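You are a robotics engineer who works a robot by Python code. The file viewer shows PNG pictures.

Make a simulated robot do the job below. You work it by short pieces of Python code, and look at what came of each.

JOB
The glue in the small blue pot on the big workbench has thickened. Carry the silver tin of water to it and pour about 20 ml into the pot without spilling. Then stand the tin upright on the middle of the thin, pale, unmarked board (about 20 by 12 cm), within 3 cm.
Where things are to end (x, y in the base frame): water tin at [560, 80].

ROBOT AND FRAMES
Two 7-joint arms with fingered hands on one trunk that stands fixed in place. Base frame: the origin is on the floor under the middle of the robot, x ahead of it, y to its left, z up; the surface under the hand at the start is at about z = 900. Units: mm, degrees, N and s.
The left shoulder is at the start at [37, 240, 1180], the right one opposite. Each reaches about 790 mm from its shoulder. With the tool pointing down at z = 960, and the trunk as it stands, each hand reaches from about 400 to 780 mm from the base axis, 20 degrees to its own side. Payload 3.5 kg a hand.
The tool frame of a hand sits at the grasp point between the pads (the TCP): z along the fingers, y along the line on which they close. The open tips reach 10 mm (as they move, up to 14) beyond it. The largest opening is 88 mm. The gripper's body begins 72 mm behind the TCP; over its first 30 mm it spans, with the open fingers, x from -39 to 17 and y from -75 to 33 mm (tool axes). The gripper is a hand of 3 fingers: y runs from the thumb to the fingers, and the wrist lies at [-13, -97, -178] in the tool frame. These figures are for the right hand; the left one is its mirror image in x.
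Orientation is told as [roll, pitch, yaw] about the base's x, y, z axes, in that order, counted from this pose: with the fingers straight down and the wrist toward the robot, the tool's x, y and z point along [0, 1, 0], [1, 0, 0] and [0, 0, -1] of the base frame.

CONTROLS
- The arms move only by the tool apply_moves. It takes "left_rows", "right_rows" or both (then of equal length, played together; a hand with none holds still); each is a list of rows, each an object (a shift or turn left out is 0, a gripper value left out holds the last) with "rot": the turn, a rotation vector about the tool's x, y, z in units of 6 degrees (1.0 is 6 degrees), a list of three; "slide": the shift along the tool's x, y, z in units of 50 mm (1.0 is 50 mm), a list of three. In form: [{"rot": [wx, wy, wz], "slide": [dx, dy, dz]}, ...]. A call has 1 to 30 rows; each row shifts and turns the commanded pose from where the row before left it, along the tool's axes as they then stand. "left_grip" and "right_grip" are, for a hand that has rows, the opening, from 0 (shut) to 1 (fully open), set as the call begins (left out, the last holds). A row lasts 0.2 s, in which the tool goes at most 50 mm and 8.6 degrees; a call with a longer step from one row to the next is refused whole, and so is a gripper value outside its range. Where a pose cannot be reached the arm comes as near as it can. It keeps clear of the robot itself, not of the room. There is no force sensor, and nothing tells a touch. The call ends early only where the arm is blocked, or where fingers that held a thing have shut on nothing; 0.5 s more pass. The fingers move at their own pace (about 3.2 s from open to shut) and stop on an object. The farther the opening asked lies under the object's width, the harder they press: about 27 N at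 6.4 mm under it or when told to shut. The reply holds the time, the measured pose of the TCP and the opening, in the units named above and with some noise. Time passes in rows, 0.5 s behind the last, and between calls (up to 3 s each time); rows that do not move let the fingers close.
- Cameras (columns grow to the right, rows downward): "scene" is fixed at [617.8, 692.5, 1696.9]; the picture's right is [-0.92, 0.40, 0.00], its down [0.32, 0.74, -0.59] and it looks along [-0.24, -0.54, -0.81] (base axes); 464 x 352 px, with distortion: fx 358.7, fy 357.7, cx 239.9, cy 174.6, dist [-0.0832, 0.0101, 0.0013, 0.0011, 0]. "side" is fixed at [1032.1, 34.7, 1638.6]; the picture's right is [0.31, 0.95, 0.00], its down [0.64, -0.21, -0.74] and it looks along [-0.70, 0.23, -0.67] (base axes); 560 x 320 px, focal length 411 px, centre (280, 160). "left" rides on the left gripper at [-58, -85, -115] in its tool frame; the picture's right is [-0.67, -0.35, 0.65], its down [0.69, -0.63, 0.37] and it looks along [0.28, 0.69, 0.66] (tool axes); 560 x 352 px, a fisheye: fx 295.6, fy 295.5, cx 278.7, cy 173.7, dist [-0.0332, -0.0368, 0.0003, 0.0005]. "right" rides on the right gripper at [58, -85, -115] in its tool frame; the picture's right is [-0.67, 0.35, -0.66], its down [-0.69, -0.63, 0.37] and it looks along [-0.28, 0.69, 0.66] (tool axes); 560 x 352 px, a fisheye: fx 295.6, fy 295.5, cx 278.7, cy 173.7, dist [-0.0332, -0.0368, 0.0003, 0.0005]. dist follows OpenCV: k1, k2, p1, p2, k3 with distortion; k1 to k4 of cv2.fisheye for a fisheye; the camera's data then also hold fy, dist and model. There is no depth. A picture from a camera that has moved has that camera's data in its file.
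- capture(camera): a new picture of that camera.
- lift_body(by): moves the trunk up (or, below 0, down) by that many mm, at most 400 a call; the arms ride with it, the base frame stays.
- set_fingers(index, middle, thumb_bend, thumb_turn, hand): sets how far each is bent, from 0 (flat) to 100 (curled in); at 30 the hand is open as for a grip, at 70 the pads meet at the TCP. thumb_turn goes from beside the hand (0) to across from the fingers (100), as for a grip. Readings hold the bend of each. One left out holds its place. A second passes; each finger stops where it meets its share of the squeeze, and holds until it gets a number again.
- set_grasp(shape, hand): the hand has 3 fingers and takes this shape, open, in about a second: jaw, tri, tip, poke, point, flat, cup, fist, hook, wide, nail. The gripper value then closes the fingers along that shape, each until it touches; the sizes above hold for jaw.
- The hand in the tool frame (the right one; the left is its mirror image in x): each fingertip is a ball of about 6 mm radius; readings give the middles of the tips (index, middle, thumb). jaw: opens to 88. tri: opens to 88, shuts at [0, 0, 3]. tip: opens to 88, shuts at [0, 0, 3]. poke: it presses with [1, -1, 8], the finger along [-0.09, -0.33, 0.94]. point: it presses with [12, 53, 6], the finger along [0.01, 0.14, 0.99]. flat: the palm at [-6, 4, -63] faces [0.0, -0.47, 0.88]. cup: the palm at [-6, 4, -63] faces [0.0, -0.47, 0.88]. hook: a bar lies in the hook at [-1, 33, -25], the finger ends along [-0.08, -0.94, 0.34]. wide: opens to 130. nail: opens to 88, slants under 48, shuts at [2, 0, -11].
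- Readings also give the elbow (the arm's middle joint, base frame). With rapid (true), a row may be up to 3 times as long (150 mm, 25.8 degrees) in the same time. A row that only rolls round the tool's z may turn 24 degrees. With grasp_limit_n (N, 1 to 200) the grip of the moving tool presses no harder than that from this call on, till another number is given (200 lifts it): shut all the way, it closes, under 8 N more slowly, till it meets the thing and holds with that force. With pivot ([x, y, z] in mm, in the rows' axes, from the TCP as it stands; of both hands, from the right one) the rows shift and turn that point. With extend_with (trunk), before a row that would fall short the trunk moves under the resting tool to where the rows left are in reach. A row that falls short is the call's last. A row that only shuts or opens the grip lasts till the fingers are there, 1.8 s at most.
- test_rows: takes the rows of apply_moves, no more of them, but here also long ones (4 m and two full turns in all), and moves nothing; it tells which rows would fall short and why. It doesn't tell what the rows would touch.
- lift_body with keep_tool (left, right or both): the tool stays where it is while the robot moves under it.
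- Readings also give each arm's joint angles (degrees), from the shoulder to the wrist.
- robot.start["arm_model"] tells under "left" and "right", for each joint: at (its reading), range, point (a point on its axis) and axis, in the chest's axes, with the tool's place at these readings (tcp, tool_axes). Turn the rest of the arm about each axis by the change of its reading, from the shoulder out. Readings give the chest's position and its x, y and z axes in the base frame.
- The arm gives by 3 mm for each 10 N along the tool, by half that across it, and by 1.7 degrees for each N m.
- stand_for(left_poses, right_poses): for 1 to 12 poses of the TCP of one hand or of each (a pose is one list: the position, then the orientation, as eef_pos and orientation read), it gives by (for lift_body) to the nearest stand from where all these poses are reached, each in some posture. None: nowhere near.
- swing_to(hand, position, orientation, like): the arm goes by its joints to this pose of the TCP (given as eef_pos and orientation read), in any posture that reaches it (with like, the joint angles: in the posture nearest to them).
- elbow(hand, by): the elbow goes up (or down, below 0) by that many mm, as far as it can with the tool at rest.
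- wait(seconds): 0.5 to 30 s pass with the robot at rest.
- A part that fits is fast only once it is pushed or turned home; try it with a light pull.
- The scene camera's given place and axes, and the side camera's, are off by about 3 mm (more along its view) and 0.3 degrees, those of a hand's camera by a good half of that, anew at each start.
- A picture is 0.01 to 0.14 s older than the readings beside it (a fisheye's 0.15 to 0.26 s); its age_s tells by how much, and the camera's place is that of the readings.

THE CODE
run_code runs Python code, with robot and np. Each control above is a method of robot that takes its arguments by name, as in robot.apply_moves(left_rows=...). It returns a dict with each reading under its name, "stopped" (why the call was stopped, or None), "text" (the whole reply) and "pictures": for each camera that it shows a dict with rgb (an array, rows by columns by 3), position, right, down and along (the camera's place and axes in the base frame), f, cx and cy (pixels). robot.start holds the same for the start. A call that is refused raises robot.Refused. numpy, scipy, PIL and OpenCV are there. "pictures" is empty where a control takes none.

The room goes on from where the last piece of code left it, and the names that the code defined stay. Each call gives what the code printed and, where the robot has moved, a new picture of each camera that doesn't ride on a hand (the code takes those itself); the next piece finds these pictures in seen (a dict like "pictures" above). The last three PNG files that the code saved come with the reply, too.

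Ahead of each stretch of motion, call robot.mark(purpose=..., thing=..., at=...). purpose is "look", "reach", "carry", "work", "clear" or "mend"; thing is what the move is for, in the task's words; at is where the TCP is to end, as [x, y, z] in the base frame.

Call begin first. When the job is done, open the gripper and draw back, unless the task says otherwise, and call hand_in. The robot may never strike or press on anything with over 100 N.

Request:
begin()

```text
The code runs in /workdir/runs/start0.
time: 0.0
left_eef_pos: [315.1, 379.5, 1253.2]
left_orientation: [0.0, 0.0, 0.1]
left_finger_gap: 87.7
left_shape: jaw
left_bend: [30.0, 30.0, 30.0, 97.0]
left_fingertips: [[-4.6, 48.7, 2.0], [8.5, 50.1, 2.8], [0.2, -50.1, 1.0]]
left_joint angles: [-11.0, 98.4, 68.3, 119.7, 145.7, -122.1, 78.4]
left_elbow: [50.2, 531.8, 1249.2]
right_eef_pos: [454.2, 50.4, 1210.7]
right_orientation: [0.0, 0.1, 0.0]
right_finger_gap: 87.6
right_shape: jaw
right_bend: [30.0, 30.0, 30.0, 97.0]
right_fingertips: [[4.7, 49.1, 2.2], [-9.1, 50.0, 3.1], [-0.3, -49.8, 0.7]]
right_joint angles: [124.9, 36.2, -76.2, 95.3, -129.4, 108.5, -128.2]
right_elbow: [314.2, -247.4, 1368.4]
trunk travel left (down, up): [-258.0, 197.0]
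chest position: [4.1, 1.3, 1182.2]
chest axes: [[0.9944, 0.0, -0.1056], [-0.0002, 1.0, -0.0016], [0.1056, 0.0017, 0.9944]]
at 0 s; pictures: scene, side
```

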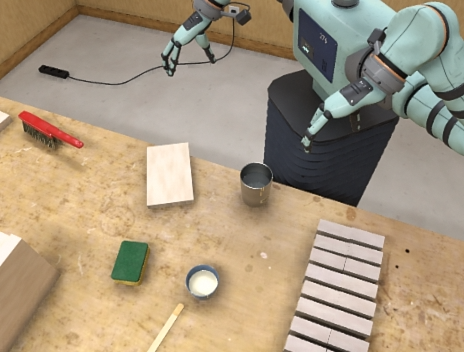

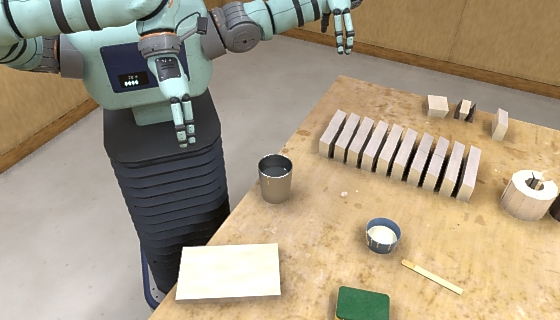

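```python
import numpy as np, cv2, json
from PIL import Image
S=robot.start
for k,v in S.items():
    if k not in('pictures',): print(k, v)
for c,p in S['pictures'].items():
    print(c,{k:v for k,v in p.items() if k!='rgb'})
def save(p,name,box=None,s=3):
    im=Image.fromarray(p['rgb'] if isinstance(p,dict) else p)
    if box: im=im.crop(box)
    im=im.resize((int(im.width*s),int(im.height*s)),Image.BICUBIC)
    im.save(name)
save(S['pictures']['scene'],'a.png');save(S['pictures']['side'],'b.png')
```

```text
stopped None
text time: 0.0
left_eef_pos: [315.1, 379.5, 1253.2]
left_orientation: [0.0, 0.0, 0.1]
left_finger_gap: 87.7
left_shape: jaw
left_bend: [30.0, 30.0, 30.0, 97.0]
left_fingertips: [[-4.6, 48.7, 2.0], [8.5, 50.1, 2.8], [0.2, -50.1, 1.0]]
left_joint angles: [-11.0, 98.4, 68.3, 119.7, 145.7, -122.1, 78.4]
left_elbow: [50.2, 531.8, 1249.2]
right_eef_pos: [454.2, 50.4, 1210.7]
right_orientation: [0.0, 0.1, 0.0]
right_finger_gap: 87.6
right_shape: jaw
right_bend: [30.0, 30.0, 30.0, 97.0]
right_fingertips: [[4.7, 49.1, 2.2], [-9.1, 50.0, 3.1], [-0.3, -49.8, 0.7]]
right_joint angles: [124.9, 36.2, -76.2, 95.3, -129.4, 108.5, -128.2]
right_elbow: [314.2, -247.4, 1368.4]
trunk travel left (down, up): [-258.0, 197.0]
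chest position: [4.1, 1.3, 1182.2]
chest axes: [[0.9944, 0.0, -0.1056], [-0.0002, 1.0, -0.0016], [0.1056, 0.0017, 0.9944]]
time 0.0
left_eef_pos [315.1, 379.5, 1253.2]
left_orientation [0.0, 0.0, 0.1]
left_finger_gap 87.7
left_shape jaw
left_bend [30.0, 30.0, 30.0, 97.0]
left_fingertips [[-4.6, 48.7, 2.0], [8.5, 50.1, 2.8], [0.2, -50.1, 1.0]]
left_joint angles [-11.0, 98.4, 68.3, 119.7, 145.7, -122.1, 78.4]
left_elbow [50.2, 531.8, 1249.2]
right_eef_pos [454.2, 50.4, 1210.7]
right_orientation [0.0, 0.1, 0.0]
right_finger_gap 87.6
right_shape jaw
right_bend [30.0, 30.0, 30.0, 97.0]
right_fingertips [[4.7, 49.1, 2.2], [-9.1, 50.0, 3.1], [-0.3, -49.8, 0.7]]
right_joint angles [124.9, 36.2, -76.2, 95.3, -129.4, 108.5, -128.2]
right_elbow [314.2, -247.4, 1368.4]
trunk travel left (down, up) [-258.0, 197.0]
chest position [4.1, 1.3, 1182.2]
chest axes [[0.9944, 0.0, -0.1056], [-0.0002, 1.0, -0.0016], [0.1056, 0.0017, 0.9944]]
arm_model {'left': {'at': [-11.02, 98.45, 68.34, 119.68, 145.74, -122.13, 78.42], 'range': [[-66.0, 170.0], [-23.0, 147.0], [-147.0, 147.0], [2.0, 144.0], [-164.0, 164.0], [-164.0, 164.0], [-172.0, 172.0]], 'point': [[37.4, 171.1, 1.3], [33.6, 238.4, 1.7], [30.9, 327.6, 15.4], [40.2, 532.7, 71.4], [91.1, 502.2, 146.8], [184.5, 388.2, 273.6], [222.1, 388.3, 233.4]], 'axis': [[0.0008, -0.9549, -0.2971], [0.9819, 0.0569, -0.1804], [0.0295, -0.9881, -0.1511], [0.8436, 0.1057, -0.5264], [-0.4804, 0.5866, -0.6521], [-0.961, -0.1737, -0.2154], [-0.6837, -0.002, 0.7298]], 'slides': [False, False, False, False, False, False, False], 'tcp': [299.8, 375.9, 107.1], 'tool_axes': [[-0.0004, 1.0, 0.0024], [0.9943, 0.0002, 0.1068], [0.1068, 0.0024, -0.9943]]}, 'right': {'at': [124.93, 36.23, -76.18, 95.26, -129.38, 108.48, -128.2], 'range': [[-66.0, 170.0], [-23.0, 147.0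], [-147.0, 147.0], [2.0, 144.0], [-164.0, 164.0], [-164.0, 164.0], [-172.0, 172.0]], 'point': [[37.5, -174.9, 0.7], [53.8, -233.1, 30.6], [123.7, -246.9, 86.1], [290.3, -250.6, 218.3], [317.6, -161.0, 239.4], [327.5, 33.0, 246.1], [365.1, 33.1, 205.9]], 'axis': [[-0.0004, -0.9558, 0.294], [0.5742, -0.2409, -0.7825], [0.7738, -0.1527, 0.6148], [-0.6215, 0.0051, 0.7834], [0.0513, 0.9981, 0.0342], [-0.1561, 0.5376, -0.8286], [0.6828, 0.0026, -0.7306]], 'slides': [False, False, False, False, False, False, False], 'tcp': [442.7, 46.2, 79.5], 'tool_axes': [[-0.0009, 1.0, 0.0026], [0.9944, 0.0006, 0.1057], [0.1057, 0.0027, -0.9944]]}}
scene {'position': array([ 617.8,  692.5, 1696.9]), 'right': array([-0.9178,  0.397 ,  0.    ]), 'down': array([ 0.3199,  0.7396, -0.5921]), 'along': array([-0.2351, -0.5435, -0.8058]), 'f': 358.7, 'cx': 239.9, 'cy': 174.6, 'fy': 357.7, 'dist': array([-0.0832,  0.0101,  0.0013,  0.0011,  0.    ]), 'model': 'radial', 'age_s': 0.136}
right {'position': array([ 370. ,  108.7, 1327.4]), 'right': array([ 0.3496, -0.6702,  0.6546]), 'down': array([-0.6301, -0.6853, -0.3651]), 'along': array([ 0.6933, -0.2848, -0.662 ]), 'f': 295.6, 'cx': 278.7, 'cy': 173.7, 'fy': 295.5, 'dist': array([-0.0332, -0.0368,  0.0003,  0.0005]), 'model': 'fisheye', 'age_s': 0.228}
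left {'position': array([ 230.9,  322.7, 1368.1]), 'right': array([-0.3479, -0.6701, -0.6558]), 'down': array([-0.6297,  0.6852, -0.3659]), 'along': array([ 0.6945,  0.2856, -0.6604]), 'f': 295.6, 'cx': 278.7, 'cy': 173.7, 'fy': 295.5, 'dist': array([-0.0332, -0.0368,  0.0003,  0.0005]), 'model': 'fisheye', 'age_s': 0.178}
side {'position': array([1032.1,   34.7, 1638.6]), 'right': array([0.3066, 0.9519, 0.    ]), 'down': array([ 0.6412, -0.2065, -0.7391]), 'along': array([-0.7035,  0.2266, -0.6736]), 'f': 411.2, 'cx': 280.0, 'cy': 160.0, 'age_s': 0.141}
at 0 s; pictures: a.png, b.png
```

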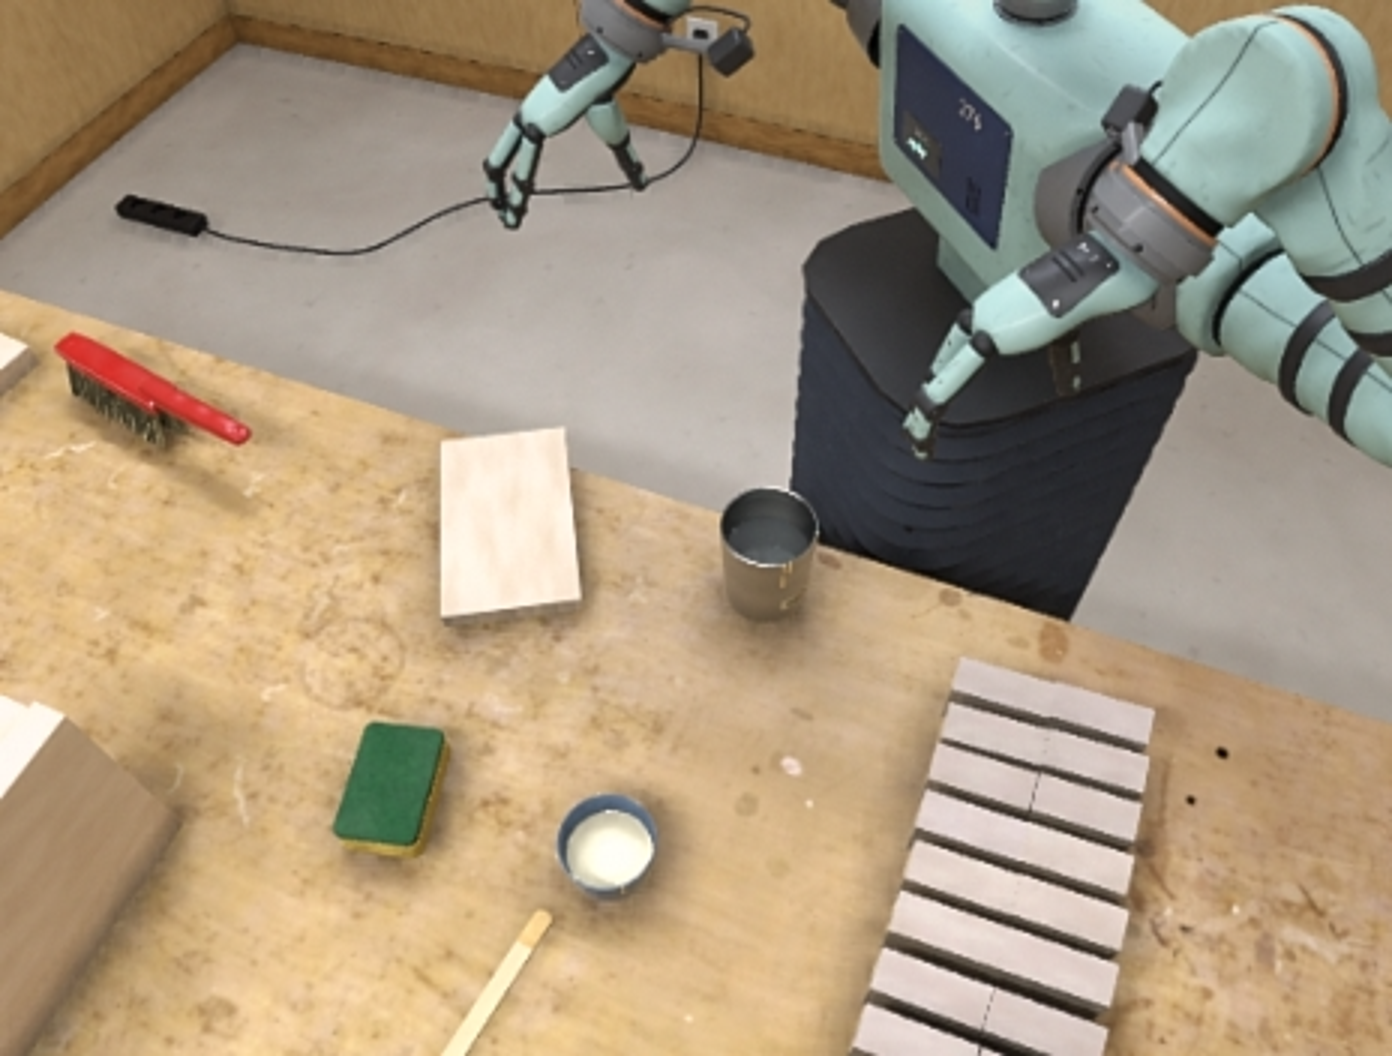

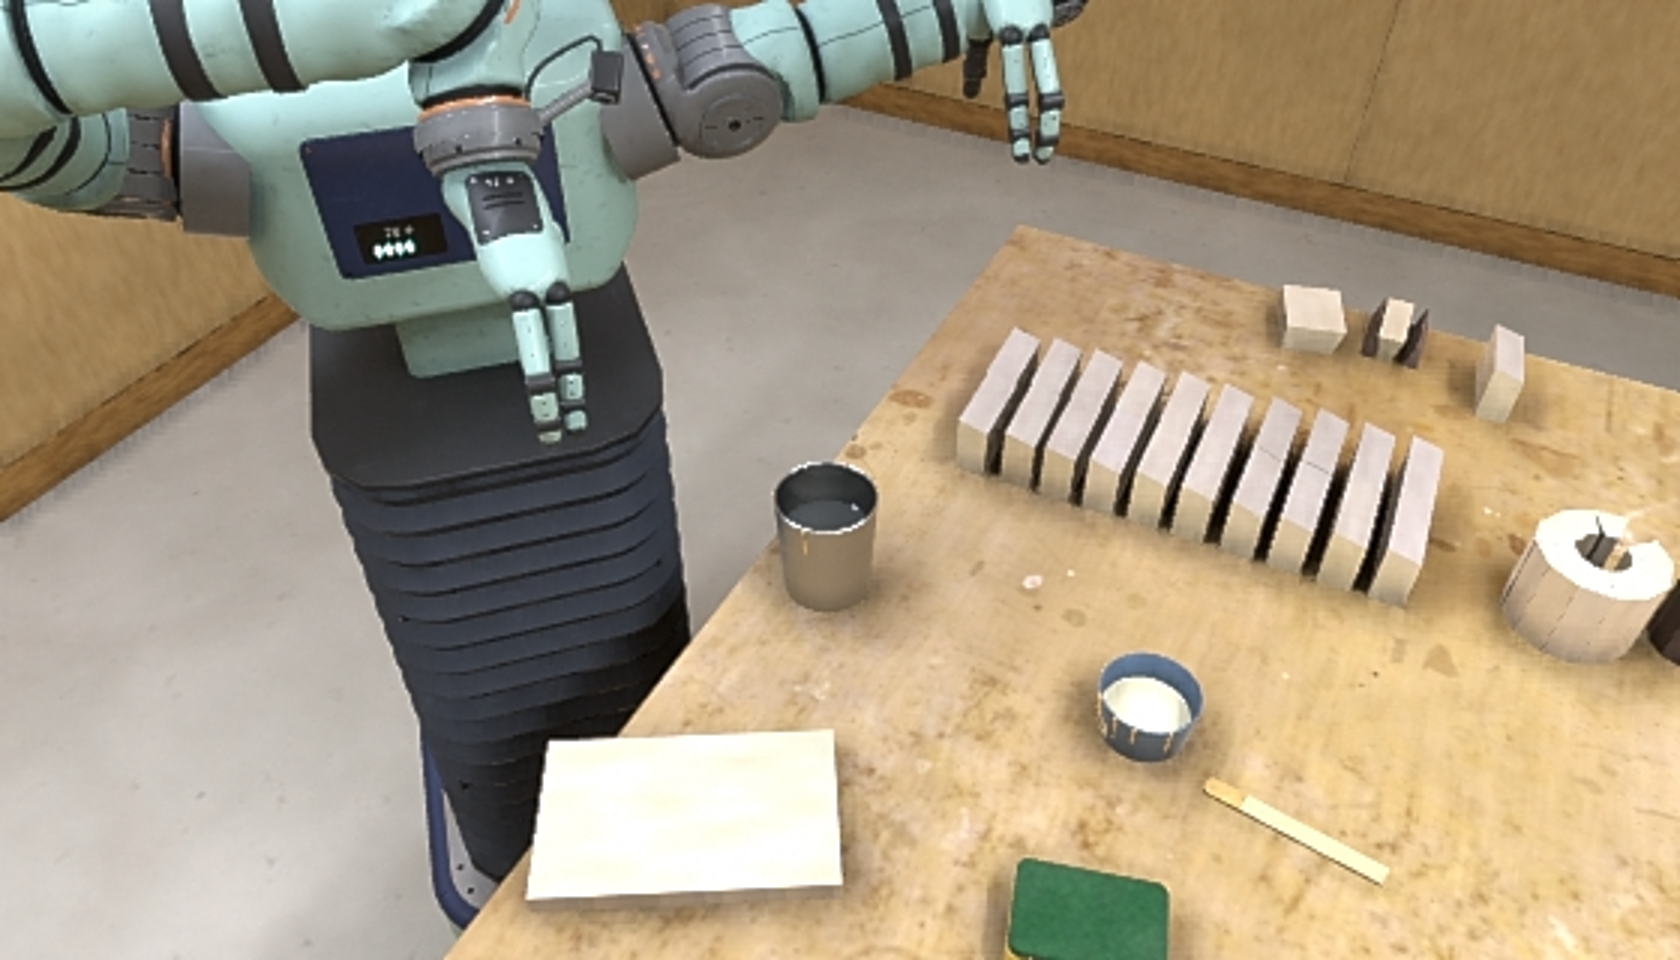

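```python
P=S['pictures']
def proj(p,X):
    X=np.atleast_2d(np.array(X,float))-p['position']
    x=X@p['right'];y=X@p['down'];z=X@p['along']
    fx=p['f'];fy=p.get('fy',fx)
    m=p.get('model')
    if m=='fisheye':
        r=np.hypot(x,y);th=np.arctan2(r,z);k=p['dist']
        td=th*(1+k[0]*th**2+k[1]*th**4+k[2]*th**6+k[3]*th**8)
        u=x/r*td;v=y/r*td
    else:
        u=x/z;v=y/z
        if 'dist' in p:
            k1,k2,p1,p2,k3=p['dist'];r2=u*u+v*v;c=1+k1*r2+k2*r2**2+k3*r2**3
            u,v=u*c+2*p1*u*v+p2*(r2+2*u*u),v*c+p1*(r2+2*v*v)+2*p2*u*v
    return np.stack([fx*u+p['cx'],fy*v+p['cy']],1)
def ray(p,uv):
    fx=p['f'];fy=p.get('fy',fx)
    K=np.array([[fx,0,p['cx']],[0,fy,p['cy']],[0,0,1.]])
    pt=np.array(uv,float).reshape(-1,1,2)
    if p.get('model')=='fisheye': n=cv2.fisheye.undistortPoints(pt,K,np.array(p['dist'],float))
    else: n=cv2.undistortPoints(pt,K,np.array(p.get('dist',np.zeros(5)),float))
    n=n.reshape(-1,2)
    d=n[:,:1]*p['right']+n[:,1:]*p['down']+p['along']
    d/=np.linalg.norm(d,axis=1)[:,None]
    return d
def onz(p,uv,z):
    d=ray(p,uv);return p['position']+d*((z-p['position'][2])/d[:,2])[:,None]
def tri(*obs):
    A=np.zeros((3,3));b=np.zeros(3)
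    for p,uv in obs:
        d=ray(p,uv)[0];M=np.eye(3)-np.outer(d,d);A+=M;b+=M@p['position']
    X=np.linalg.solve(A,b)
    return X,[np.round(proj(p,X)[0]-uv,2) for p,uv in obs]
np.set_printoptions(precision=2,suppress=True)
# averaged pictures
def avg(cam,n=8):
    ps=[robot.capture(camera=cam)['pictures'][cam] for i in range(n)]
    p=dict(ps[-1]);p['rgb']=np.clip(np.mean([q['rgb'].astype(float) for q in ps],0)+.5,0,255).astype(np.uint8)
    for k in('position','right','down','along'): p[k]=np.mean([q[k] for q in ps],0)
    return p
A={c:avg(c,4) for c in('scene','side','left','right')}
save(A['left'],'a.png',s=2.5);save(A['right'],'b.png',s=2.5)
def mosaic(items,name,s=10,cols=2):
    ims=[Image.fromarray(p['rgb']).crop(b).resize((int((b[2]-b[0])*s),int((b[3]-b[1])*s)),Image.BICUBIC) for p,b in items]
    w=max(i.width for i in ims);h=max(i.height for i in ims)
    M=Image.new('RGB',(w*cols,h*((len(ims)+cols-1)//cols)))
    for k,i in enumerate(ims): M.paste(i,(k%cols*w,k//cols*h))
    M.save(name)
mosaic([(A['scene'],(225,155,285,215)),(A['side'],(245,148,305,208)),(A['scene'],(172,252,232,312)),(A['side'],(353,205,413,265))],'c.png')
```

```text
at 0 s; pictures: a.png, b.png, c.png
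```

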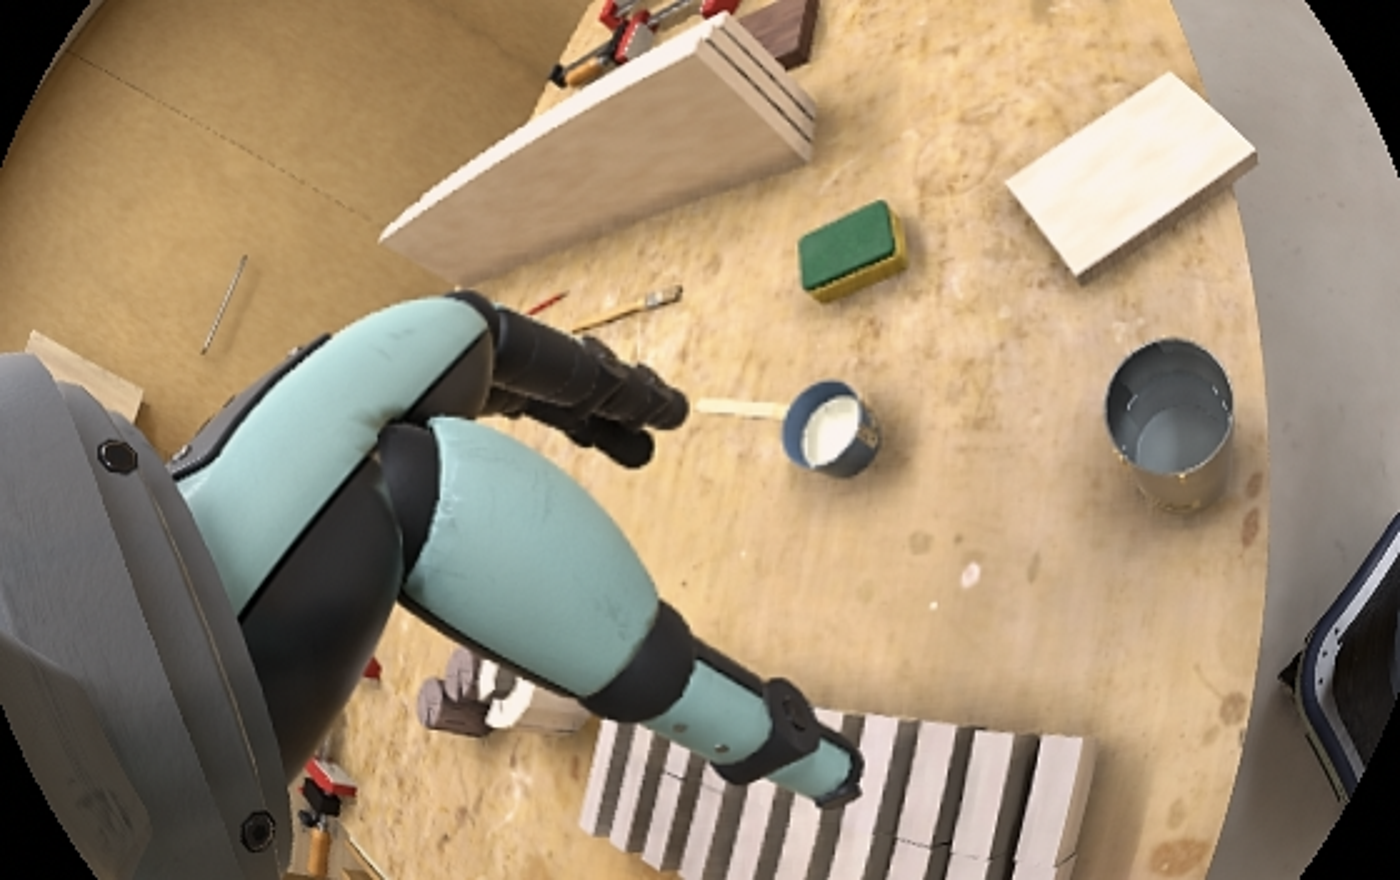

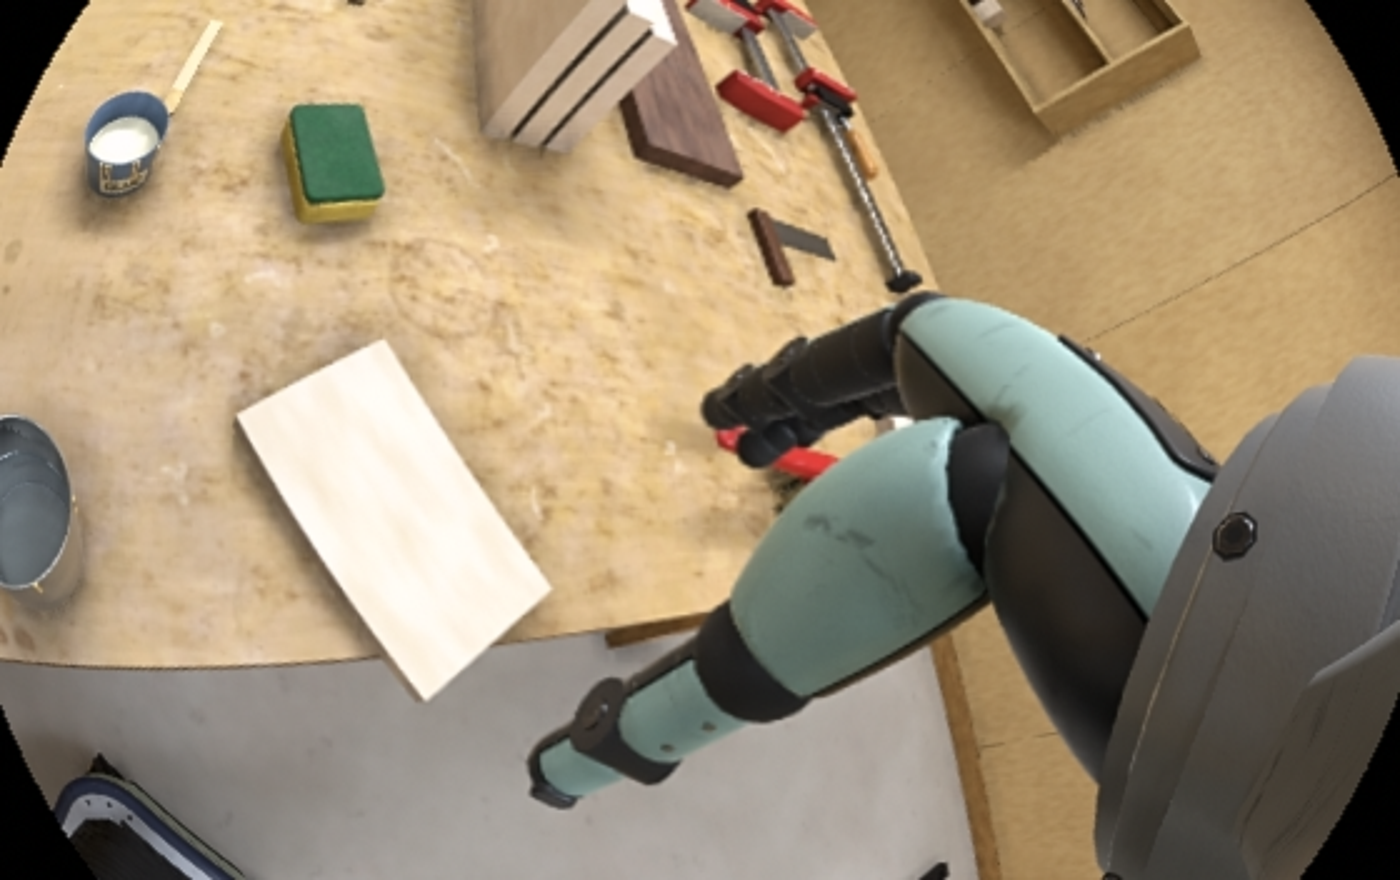

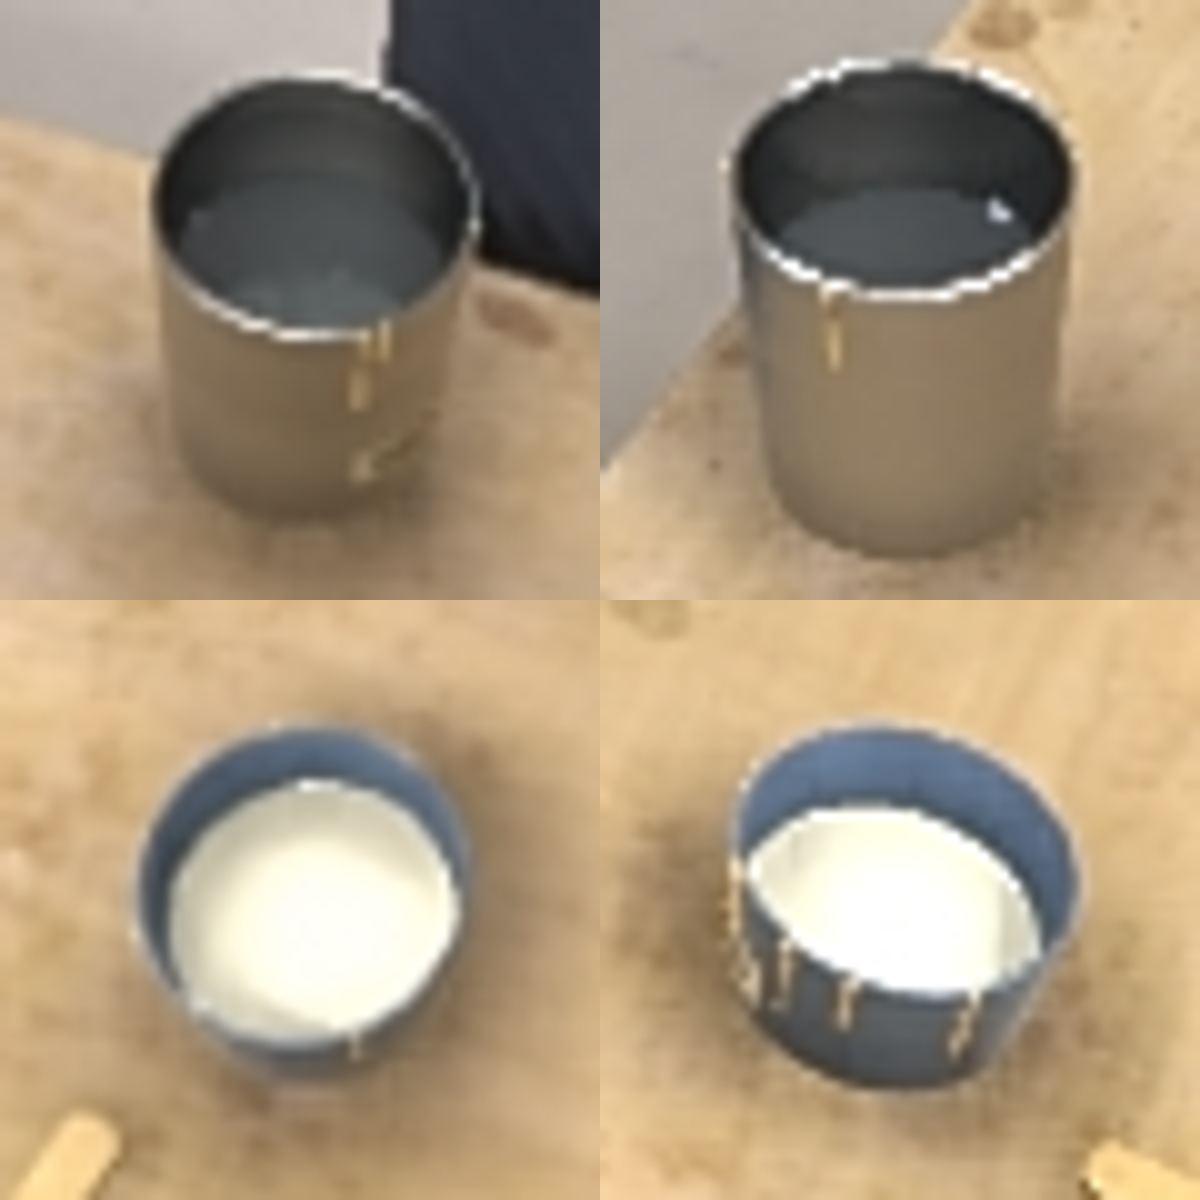

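```python
mosaic([(A['left'],(432,130,512,210)),(A['left'],(295,132,375,212)),(A['right'],(0,160,80,240)),(A['right'],(10,20,90,100))],'a.png',s=8)
# board corners (edge-based pixel coordinates)
bs={'scene':np.array([(441,441),(565,427),(581,598),(442,616)])/3,
    'side':np.array([(527,899),(548,741),(833,730),(842,885)])/3,
    'left':np.array([(1171,71),(1257,150),(1077,276),(1005,182)])/2.5,
    'right':np.array([(552,589),(426,701),(237,416),(384,339)])/2.5}
for off in (0,-.5):
  print('off',off)
  for i in range(4):
    X,r=tri(*[(A[c],bs[c][i]+off) for c in bs]);print(X,r)
```

```text
off 0
[596.4  -29.52 920.59] [array([-0.04, -0.56]), array([1.1, 0.6]), array([ 0.48, -0.12]), array([-0.25, -0.02])]
[481.32   0.7  920.56] [array([-0.11, -0.72]), array([1.5, 0.9]), array([ 0.58, -0.46]), array([-0.59,  0.32])]
[531.94 192.42 920.46] [array([-0.47, -0.44]), array([0.82, 0.44]), array([ 0.96, -0.45]), array([-1.24, -0.24])]
[647.01 162.36 920.39] [array([-0.62, -0.52]), array([1.14, 0.15]), array([ 1.15, -0.1 ]), array([-0.76, -0.29])]
off -0.5
[596.62 -29.19 922.38] [array([ 0.28, -0.37]), array([1.63, 0.67]), array([ 0.63, -0.16]), array([0.71, 0.03])]
[481.73   0.99 922.48] [array([ 0.22, -0.55]), array([2.02, 0.97]), array([ 0.75, -0.63]), array([0.35, 0.41])]
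[531.99 192.3  922.41] [array([-0.09, -0.38]), array([1.27, 0.41]), array([ 1.2 , -0.58]), array([-0.5 , -0.23])]
[646.91 162.36 922.21] [array([-0.24, -0.41]), array([1.63, 0.11]), array([ 1.36, -0.12]), array([ 0.06, -0.28])]
at 0 s; pictures: a.png
```

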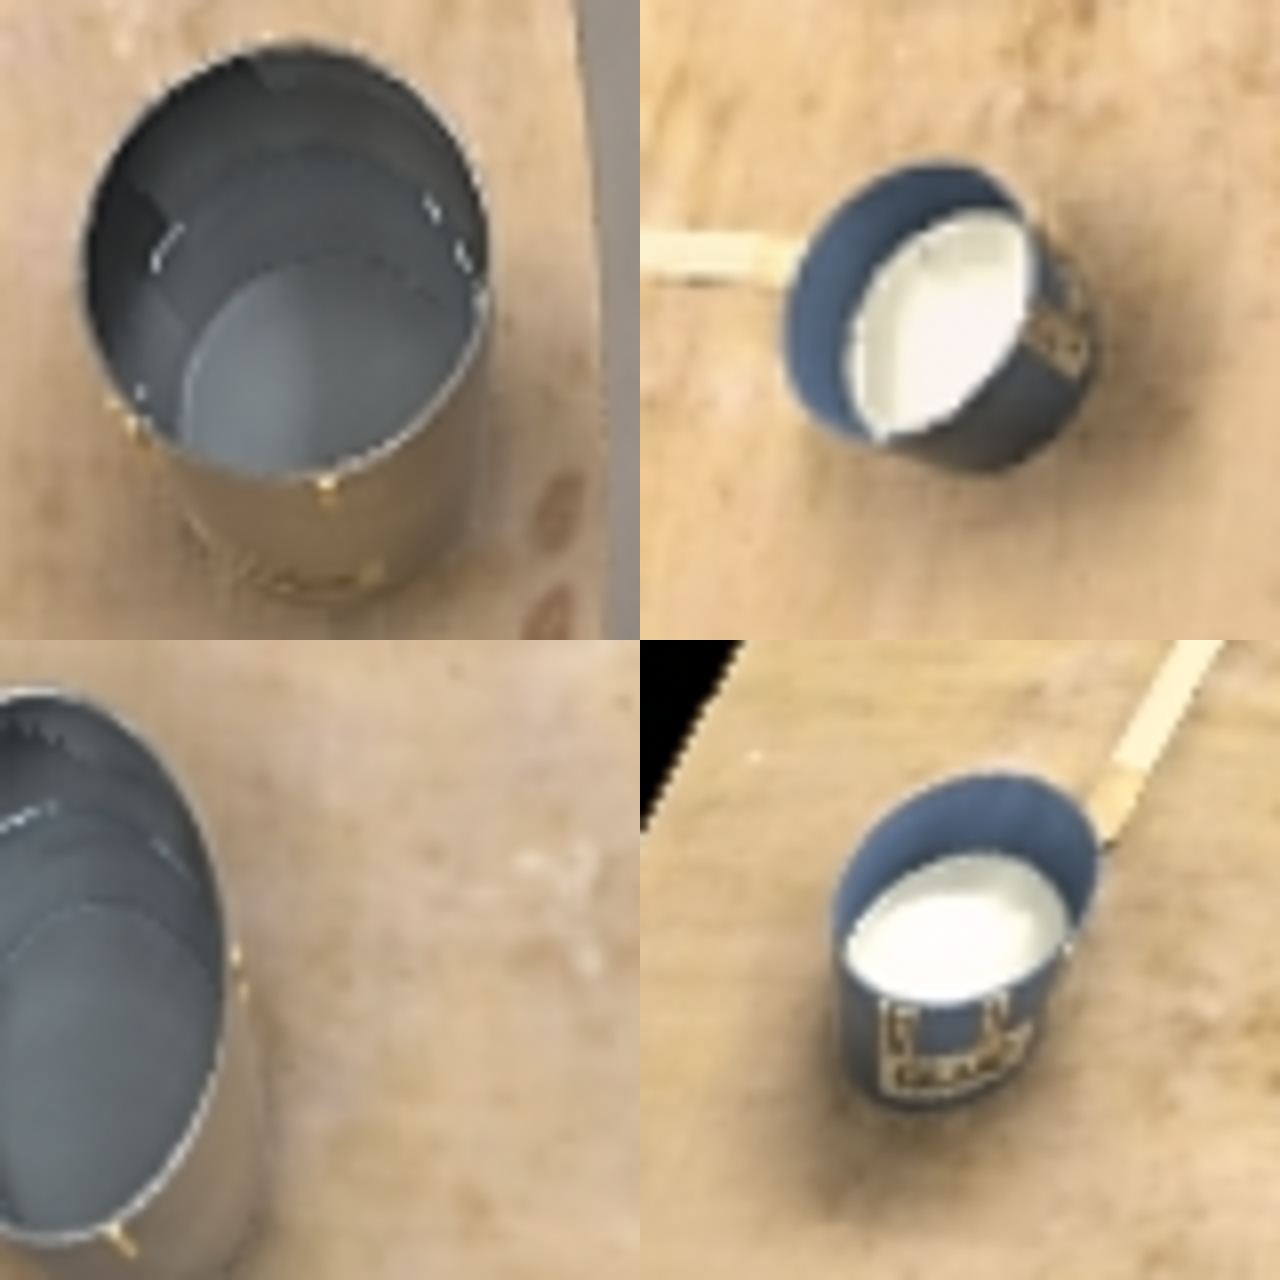

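```python
from scipy.optimize import least_squares, brentq
from scipy.spatial.transform import Rotation as Rot, Slerp
feats=[{c:bs[c][i] for c in bs} for i in range(4)]
def F(sc=None,si=None,l=None,r=None):
    d={}
    if sc:d['scene']=np.array(sc)/3
    if si:d['side']=np.array(si)/3
    if l:d['left']=np.array(l)/2.5
    if r:d['right']=np.array(r)/2.5
    return d
tf=[F((791,766),(1031,582),(971,574)),F((809,803),(1070,573),(933,605)),F((746,803),(1073,616),(920,542),(13,251)),F((1052,638),(908,398),(1177,855)),F((829,562),(856,452),(1251,525))]
for f in tf: print(tri(*[(A[c],u) for c,u in f.items()]))
def mz(box,pts,s,o=(0,0)): return np.array(box[:2])+(np.array(pts,float)-o)/s
tinrim={'scene':mz((225,155),[(152,200),(180,130),(240,85),(310,73),(390,92),(450,140),(476,210),(450,280),(390,322),(310,335),(240,320),(180,272)],10),
 'side':mz((245,148),[(728,175),(760,108),(820,73),(900,60),(980,73),(1045,113),(1076,180),(1045,245),(980,284),(900,296),(820,280),(760,240)],10,(600,0)),
 'left':mz((432,130),[(80,270),(110,165),(190,75),(300,40),(400,78),(470,170),(492,260),(470,345),(400,440),(270,480),(160,445),(100,365)],8),
 'right':mz((0,160),[(40,690),(120,718),(190,810),(228,940),(215,1075),(165,1175),(110,1225),(50,1240)],8,(0,640))}
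potrim={'scene':mz((172,252),[(135,900),(165,805),(230,745),(310,725),(400,748),(460,815),(472,880),(445,965),(370,1030),(290,1048),(200,1020),(150,960)],10,(0,600)),
 'side':mz((353,205),[(733,845),(760,772),(820,733),(885,724),(970,742),(1045,795),(1082,880),(1050,955),(980,992),(920,996),(840,978),(765,920)],10,(600,600)),
 'left':mz((295,132),[(783,330),(805,250),(865,183),(940,160),(1005,185),(1035,260),(1015,340),(950,415),(880,442),(812,415)],8,(640,0)),
 'right':mz((10,20),[(833,925),(865,845),(930,788),(1005,769),(1075,795),(1101,860),(1070,940),(1005,988),(930,1005),(860,985)],8,(640,640))}
def fitc(obs,cams,x0):
    def res(x): return np.concatenate([np.linalg.norm(onz(cams[c],u,x[2])[:,:2]-x[:2],axis=1)-x[3] for c,u in obs.items()])
    r=least_squares(res,x0);return r.x,np.std(r.fun)
print(fitc(tinrim,A,[370,230,990,37]),fitc(potrim,A,[590,370,940,35]))
def adj(p,d):
    q=dict(p);R=Rot.from_rotvec(np.radians(d[3:6])).as_matrix()
    q['position']=p['position']+d[:3]
    for k in('right','down','along'):q[k]=R@p[k]
    return q
cn=['scene','side','left','right']
def ba(off):
    fs=feats+tf
    X0=np.concatenate([tri(*[(A[c],u) for c,u in f.items()])[0] for f in fs])
    x0=np.concatenate([np.zeros(24),fitc(tinrim,A,[370,230,990,37])[0],fitc(potrim,A,[590,370,940,35])[0],X0])
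    def res(x):
        C={c:adj(A[c],x[6*i:6*i+6]) for i,c in enumerate(cn)}
        r=[x[:24]/np.array([3,3,3,.25,.25,.25]*2+[1.7,1.7,1.7,.17,.17,.17]*2)]
        for ob,y in((tinrim,x[24:28]),(potrim,x[28:32])):
            r+=[(np.linalg.norm(onz(C[c],u+off[c],y[2])[:,:2]-y[:2],axis=1)-y[3])/.8 for c,u in ob.items()]
        X=x[32:].reshape(-1,3)
        for f,xx in zip(fs,X):
            r+=[(proj(C[c],xx)[0]-u-off[c])/.35 for c,u in f.items()]
        r+=[(X[:4,2]-X[:4,2].mean())/.1,(X[4:,2]-X[4:,2].mean())/.1]
        return np.concatenate(r)
    r=least_squares(res,x0);x=r.x
    print(off,r.cost);print(x[:24].reshape(4,6));print('tin',x[24:28],'pot',x[28:32]);print(x[32:].reshape(-1,3))
    return x
xa=ba({c:0 for c in cn});xb=ba({c:-.5 for c in cn})
```

```text
(array([429.22, 395.25, 902.91]), [array([-0.48, -0.67]), array([ 1.36, -0.03]), array([1.28, 0.35])])
(array([430.1 , 429.18, 903.8 ]), [array([-0.49, -0.54]), array([ 1.23, -0.15]), array([1.25, 0.29])])
(array([475.06, 409.96, 904.61]), [array([-0.6 , -0.55]), array([1.25, 0.32]), array([ 1.41, -0.38]), array([-0.85, -0.11])])
(array([177.02, 382.13, 906.24]), [array([-0.63,  0.07]), array([ 1.35, -0.26]), array([ 2.24, -0.33])])
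(array([317.97, 264.41, 970.95]), [array([ 6.04, -5.76]), array([-5.45,  4.47]), array([-15.57,   2.39])])
(array([378.06, 236.63, 997.4 ,  39.43]), np.float64(1.5818689744886294)) (array([586.28, 410.41, 944.93,  35.92]), np.float64(1.8952610679082988))
{'scene': 0, 'side': 0, 'left': 0, 'right': 0} 2788.6352723969926
[[ 3.26 -5.31 -0.84  0.59 -0.03 -0.01]
 [-5.64  0.61 10.33  1.15 -1.51  0.97]
 [-0.47  1.49 -3.91  0.82 -0.5  -0.44]
 [ 1.24  0.02  0.87  0.85  0.02  0.2 ]]
tin [381.76 240.81 991.66  39.1 ] pot [589.26 416.96 947.92  35.87]
[[602.31 -24.84 912.88]
 [485.94   5.06 912.87]
 [537.03 198.92 913.01]
 [652.92 169.07 913.03]
 [433.97 401.13 913.19]
 [434.89 434.68 913.22]
 [477.61 415.53 913.19]
 [185.24 389.37 913.26]
 [312.45 253.96 913.82]]
{'scene': -0.5, 'side': -0.5, 'left': -0.5, 'right': -0.5} 2784.408977780256
[[ 2.84 -4.9  -0.86  0.66 -0.02 -0.02]
 [-5.77  0.82 10.2   1.21 -1.58  0.94]
 [-0.62  1.41 -3.8   0.83 -0.44 -0.41]
 [ 1.56 -0.11  0.8   0.79 -0.02  0.14]]
tin [382.09 241.05 992.3   39.09] pot [589.41 417.25 948.71  35.87]
[[602.68 -24.25 913.7 ]
 [486.44   5.6  913.68]
 [537.34 199.23 913.82]
 [653.16 169.44 913.85]
 [434.21 401.35 914.03]
 [435.12 434.88 914.06]
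 [477.81 415.79 914.03]
 [185.85 389.53 914.1 ]
 [312.9  254.25 914.66]]
at 0 s; pictures: none, as the robot has not moved
```

```python
tf[4]=F((829,562),None,(1254,486),(4,636))
tf.append(F((952,598),(856,452),(1232,708)))
for f in tf[4:]: print(tri(*[(A[c],u) for c,u in f.items()]))
print(tri((A['scene'],np.array((829,562))/3),(A['left'],np.array((1251,525))/2.5)))
tf=tf[:4]
xa=ba({c:0 for c in cn});xb=ba({c:-.5 for c in cn})
```

```text
(array([321.33, 223.91, 906.85]), [array([-4.32, -2.91]), array([-0.27,  8.43]), array([-0.67, -1.6 ])])
(array([233.25, 310.04, 902.94]), [array([-0.78, -0.31]), array([0.97, 0.02]), array([1.16, 0.63])])
(array([314.17, 233.33, 903.09]), [array([-0.46, -0.34]), array([-0.17,  0.94])])
{'scene': 0, 'side': 0, 'left': 0, 'right': 0} 28.604586906075696
[[ 1.85 -0.63  0.33  0.02 -0.17 -0.23]
 [ 0.27 -1.08 -0.17  0.26 -0.22 -0.1 ]
 [-0.49 -1.29 -0.67  0.02  0.02  0.11]
 [-0.19  1.83  0.62 -0.02  0.05  0.11]]
tin [379.26 237.32 995.33  39.23] pot [587.8  411.78 943.55  35.95]
[[597.7  -28.65 918.98]
 [482.38   1.52 918.97]
 [533.24 193.49 918.97]
 [648.65 163.4  918.97]
 [431.21 396.23 901.82]
 [432.1  430.33 901.83]
 [476.45 411.79 901.86]
 [177.52 383.94 901.85]]
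{'scene': -0.5, 'side': -0.5, 'left': -0.5, 'right': -0.5} 29.674155203753198
[[ 1.45 -0.2   0.27  0.08 -0.16 -0.23]
 [ 0.15 -0.85 -0.28  0.32 -0.3  -0.13]
 [-0.64 -1.37 -0.55  0.03  0.08  0.14]
 [ 0.13  1.71  0.56 -0.08  0.    0.05]]
tin [379.59 237.56 995.96  39.21] pot [587.95 412.07 944.33  35.95]
[[598.08 -28.07 919.77]
 [482.88   2.06 919.77]
 [533.56 193.79 919.76]
 [648.91 163.76 919.76]
 [431.47 396.45 902.68]
 [432.35 430.53 902.7 ]
 [476.67 412.05 902.72]
 [178.17 384.11 902.71]]
at 0 s; pictures: none, as the robot has not moved
```

```python
D={c:xa[6*i:6*i+6] for i,c in enumerate(cn)}
C={c:adj(A[c],D[c]) for c in cn}
tin=xa[24:28].copy();pot=xa[28:32].copy()
def circ(c,z,r,n=72):
    t=np.linspace(0,2*np.pi,n,endpoint=False);return np.stack([c[0]+r*np.cos(t),c[1]+r*np.sin(t),z+0*t],1)
def fitzr(obs,c,x0,cams=C):
    def res(x): return np.concatenate([np.linalg.norm(onz(cams[k],u,x[0])[:,:2]-c[:2],axis=1)-x[1] for k,u in obs.items()])
    r=least_squares(res,x0);return r.x,np.std(r.fun)
def fitz(obs,c,rad,z0,cams=C):
    out={}
    for k,u in obs.items():
        r=least_squares(lambda x:np.linalg.norm(onz(cams[k],u,x[0])[:,:2]-c[:2],axis=1)-rad,[z0]);out[k]=(round(r.x[0],1),round(np.std(r.fun),2))
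    return out
water={'scene':mz((225,155),[(182,240),(215,205),(260,183),(310,177),(365,187),(410,212),(440,250)],10),
 'side':mz((245,148),[(775,235),(810,207),(850,192),(900,186),(950,192),(1000,210),(1030,235)],10,(600,0)),
 'left':mz((432,130),[(135,330),(155,265),(180,228),(240,170),(310,148),(380,165),(430,207),(465,262)],8),
 'right':mz((0,160),[(5,825),(50,808),(110,818),(160,845),(205,900)],8,(0,640))}
inbot={'left':mz((432,130),[(183,410),(197,345),(245,283),(320,256),(390,270),(440,305)],8),'right':mz((0,160),[(5,958),(45,920),(105,902),(165,922),(215,975)],8,(0,640))}
outbot={'scene':mz((225,155),[(178,455),(225,505),(305,527),(380,510),(430,460)],10),'side':mz((245,148),[(772,490),(820,540),(905,560),(990,540),(1045,490)],10,(600,0)),
'left':mz((432,130),[(230,570),(320,603),(400,585),(460,520)],8)}
glue={'scene':mz((172,252),[(168,925),(190,855),(245,802),(320,783),(400,808),(450,870)],10,(0,600)),
 'side':mz((353,205),[(752,858),(800,818),(870,805),(950,828),(1010,875),(1040,935)],10,(600,600)),
 'left':mz((295,132),[(848,370),(865,305),(915,238),(985,209),(1020,220)],8,(640,0)),
 'right':mz((10,20),[(848,935),(885,888),(940,860),(990,853),(1045,875),(1070,920)],8,(640,640))}
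potbot={'side':mz((353,205),[(760,1025),(820,1070),(900,1090),(970,1070)],10,(600,600)),'left':mz((295,132),[(985,473),(1040,450),(1085,395),(1100,340)],8,(640,0)),'right':mz((10,20),[(845,1065),(905,1108),(970,1097),(1020,1065)],8,(640,640))}
print('water',fitzr(water,tin,[960,37]),fitz(water,tin,37,960))
print('inbot',fitzr(inbot,tin,[905,37]),fitz(inbot,tin,37,905))
print('outbot',fitzr(outbot,tin,[902,38]),fitz(outbot,tin,38,902))
print('glue',fitzr(glue,pot,[925,33]),fitz(glue,pot,33,925))
print('potbot',fitzr(potbot,pot,[902,33]))
for k,u in outbot.items(): print(k,np.linalg.norm(onz(C[k],u,901.8)[:,:2]-tin[:2],axis=1))
for k,u in inbot.items(): print(k,np.linalg.norm(onz(C[k],u,905)[:,:2]-tin[:2],axis=1))
from PIL import ImageDraw
def overlay(items,curves,name,s=10,cols=2,gain=1):
    ims=[]
    for p,b in items:
        a=p['rgb'] if gain==1 else (255*(p['rgb']/255.)**(1/gain)).astype(np.uint8)
        im=Image.fromarray(a).crop(b).resize((int((b[2]-b[0])*s),int((b[3]-b[1])*s)),Image.BICUBIC);d=ImageDraw.Draw(im)
        for X,col in curves:
            for u in (proj(p,X)-b[:2])*s: d.ellipse([u[0]-1.2,u[1]-1.2,u[0]+1.2,u[1]+1.2],fill=col)
        ims.append(im)
    w=max(i.width for i in ims);h=max(i.height for i in ims)
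    M=Image.new('RGB',(w*cols,h*((len(ims)+cols-1)//cols)))
    for k,i in enumerate(ims): M.paste(i,(k%cols*w,k//cols*h))
    M.save(name)
w=fitzr(water,tin,[960,37])[0]
overlay([(C['scene'],(220,150,290,220)),(C['side'],(240,143,310,213)),(C['left'],(432,132,507,207)),(C['right'],(0,163,75,238))],[(circ(tin,tin[2],tin[3]),'red'),(circ(tin,*w),'cyan'),(circ(tin,901.8,36),'yellow')],'a.png',s=9,gain=1.5)
```

```text
water (array([957.6 ,  35.89]), np.float64(0.6994507734422658)) {'scene': (np.float64(954.8), np.float64(0.45)), 'side': (np.float64(956.4), np.float64(0.32)), 'left': (np.float64(956.6), np.float64(1.03)), 'right': (np.float64(953.8), np.float64(0.53))}
inbot (array([919.88,  32.87]), np.float64(0.4955454084472528)) {'left': (np.float64(908.8), np.float64(1.35)), 'right': (np.float64(906.7), np.float64(1.26))}
outbot (array([901.4 ,  34.72]), np.float64(1.241049353558048)) {'scene': (np.float64(905.9), np.float64(0.71)), 'side': (np.float64(906.8), np.float64(1.25)), 'left': (np.float64(920.6), np.float64(0.66))}
glue (array([920.01,  32.08]), np.float64(0.5138551154035531)) {'scene': (np.float64(916.1), np.float64(0.36)), 'side': (np.float64(918.6), np.float64(0.45)), 'left': (np.float64(918.1), np.float64(0.62)), 'right': (np.float64(919.4), np.float64(0.38))}
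potbot (array([902.97,  30.47]), np.float64(0.48073441060839983))
scene [35.49 35.8  36.   36.57 36.67]
side [33.65 34.17 34.34 35.   36.48]
left [34.34 32.86 33.43 33.54]
left [35.24 38.13 40.16 39.67 38.05 37.08]
right [38.96 37.99 37.23 36.17 34.82]
at 0 s; pictures: a.png
```

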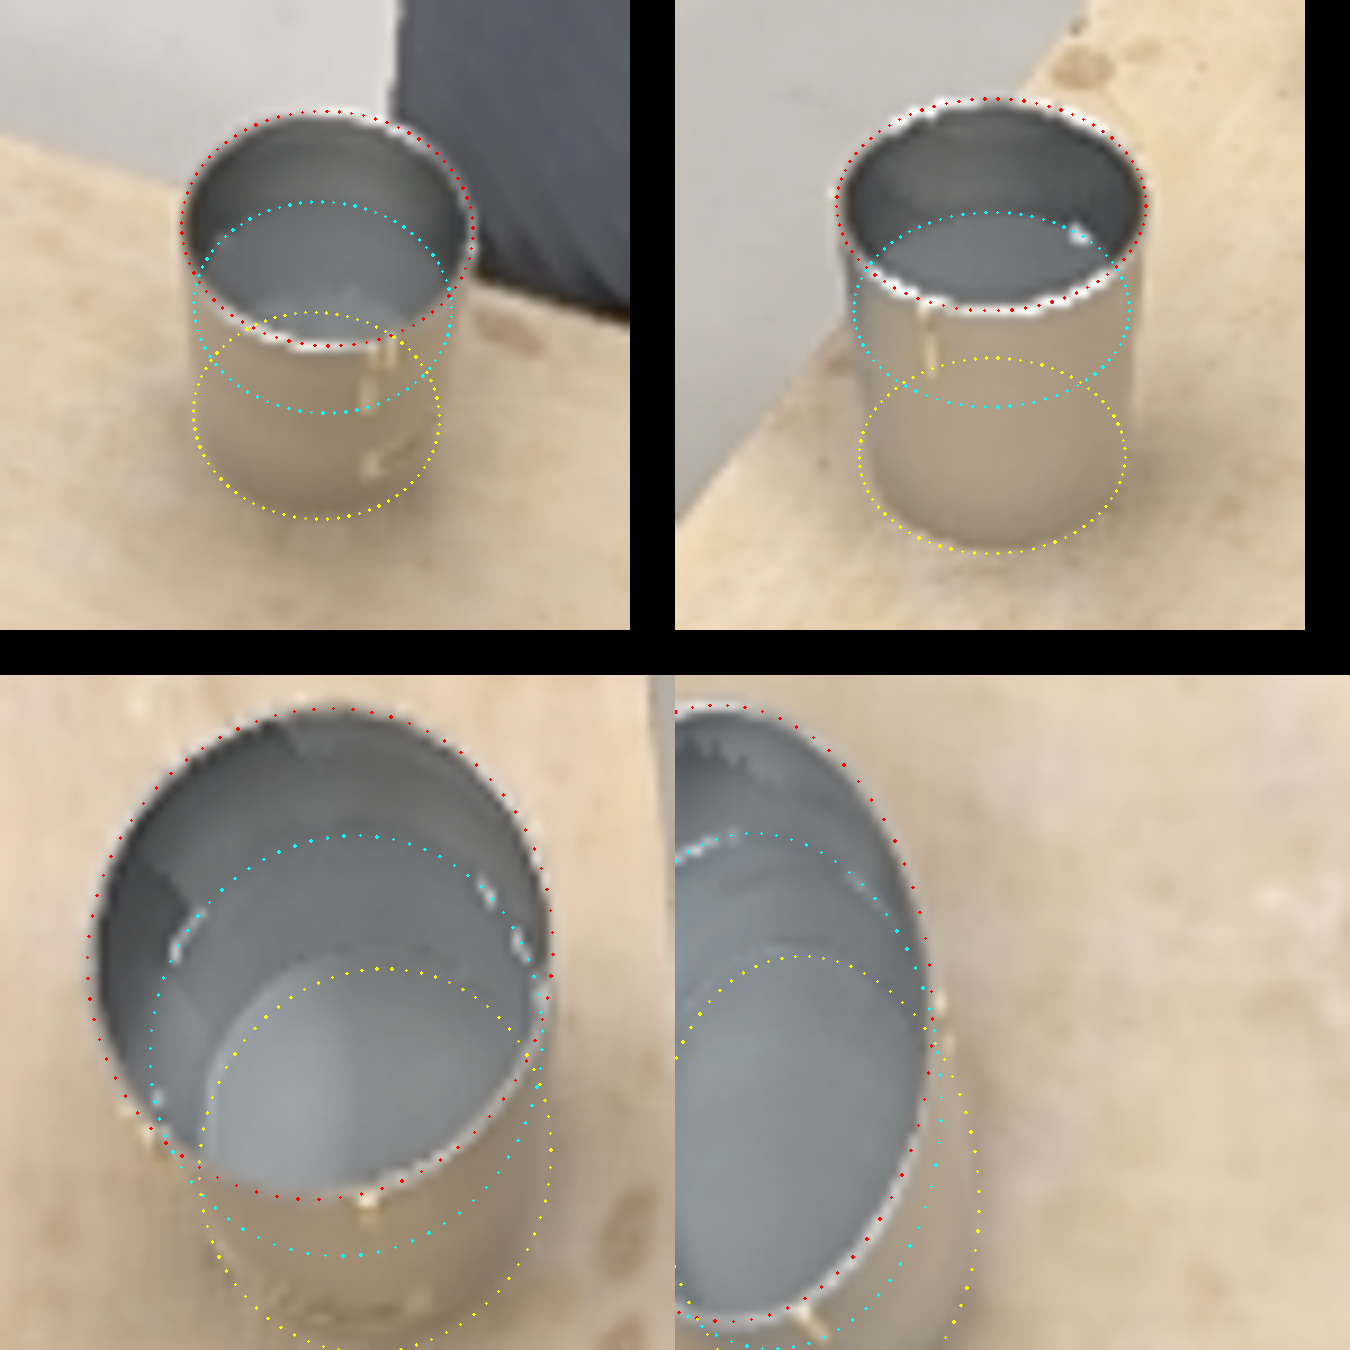

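```python
def T(sc=None,si=None,l=None,r=None):
    X,e=tri(*[(C[c],u) for c,u in F(sc,si,l,r).items()]);return X,np.abs(e).max()
print('block0',T((962,658),(958,420),(1082,738)),T((1154,709),(1016,327)))
print('last block',onz(C['side'],np.array([(1389,552),(1422,562),(1443,447)])/3,T((962,658),(958,420),(1082,738))[0][2]))
print('sponge',T((371,722),(1018,858),(882,200),(385,197)),T((445,730),(1168,884),(897,250),(305,203)))
print('table edge',onz(C['scene'],np.array([(0,290),(715,510),(1390,722)])/3,902))
print('boards',T((180,822),None,(808,163),(483,133)))
mosaic([(A['scene'],(150,0,260,90)),(A['side'],(125,15,235,155)),(A['scene'],(290,20,420,160)),(A['side'],(290,0,400,90))],'a.png',s=6)
def Rof(o): return Rot.from_euler('xyz',o,degrees=True).as_matrix()@np.array([[0,1,0],[1,0,0],[0,0,-1.]]).T
def oof(R): return Rot.from_matrix(R@np.array([[0,1,0],[1,0,0],[0,0,-1.]])).as_euler('xyz',degrees=True)
Rr=Rof(S['right_orientation']);pr=np.array(S['right_eef_pos'])
for n,a,b in [('idx mcp',(533,133),(557,293)),('idx pip',(520,182),(569,370)),('idx dip',(516,203),(572,408)),('idx tip',(511,219),(575,425))]:
    X,e=T(a,b);print(n,Rr.T@(X-pr),e)
print(proj(C['scene'],pr+np.array(S['right_fingertips'])@Rr.T)*3,proj(C['side'],pr+np.array(S['right_fingertips'])@Rr.T)*3)
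# thumb outline on the plane x=0
for u in [(637,182),(628,160),(617,140),(600,105),(570,120),(545,133)]:
    d=ray(C['scene'],np.array(u)/3)[0];o=Rr.T@(C['scene']['position']-pr);d=Rr.T@d;print(u,o-d*o[0]/d[0])
```

```text
block0 (array([281.65, 388.71, 954.95]), np.float64(0.44)) (array([172.22, 490.56, 958.59]), np.float64(0.4))
last block [[530.44 646.87 954.95]
 [547.25 664.45 954.95]
 [438.77 767.87 954.95]]
sponge (array([705.06, 251.25, 958.47]), np.float64(11.14)) (array([688.13, 295.29, 930.1 ]), np.float64(36.07))
table edge [[1014.62 -485.98  902.  ]
 [ 385.68  140.91  902.  ]
 [ -39.37  567.84  902.  ]]
boards (array([888.46, 255.01, 904.36]), np.float64(0.43))
idx mcp [ 11.11  27.48 -69.26] 0.32
idx pip [  9.11  41.97 -31.65] 0.2
idx dip [  6.33  47.49 -12.16] 0.83
idx tip [ 6.86 52.33 -2.18] 0.1
[[515.46 220.7 ]
 [509.   211.22]
 [640.87 180.5 ]] [[571.37 428.57]
 [546.14 435.88]
 [536.61 325.78]]
(637, 182) [  0.   -46.6    0.84]
(628, 160) [  0.   -41.   -20.06]
(617, 140) [  0.   -34.02 -38.9 ]
(600, 105) [  0.   -24.06 -69.73]
(570, 120) [  0.    -1.66 -64.02]
(545, 133) [  0.    17.03 -58.93]
at 0 s; pictures: a.png
```

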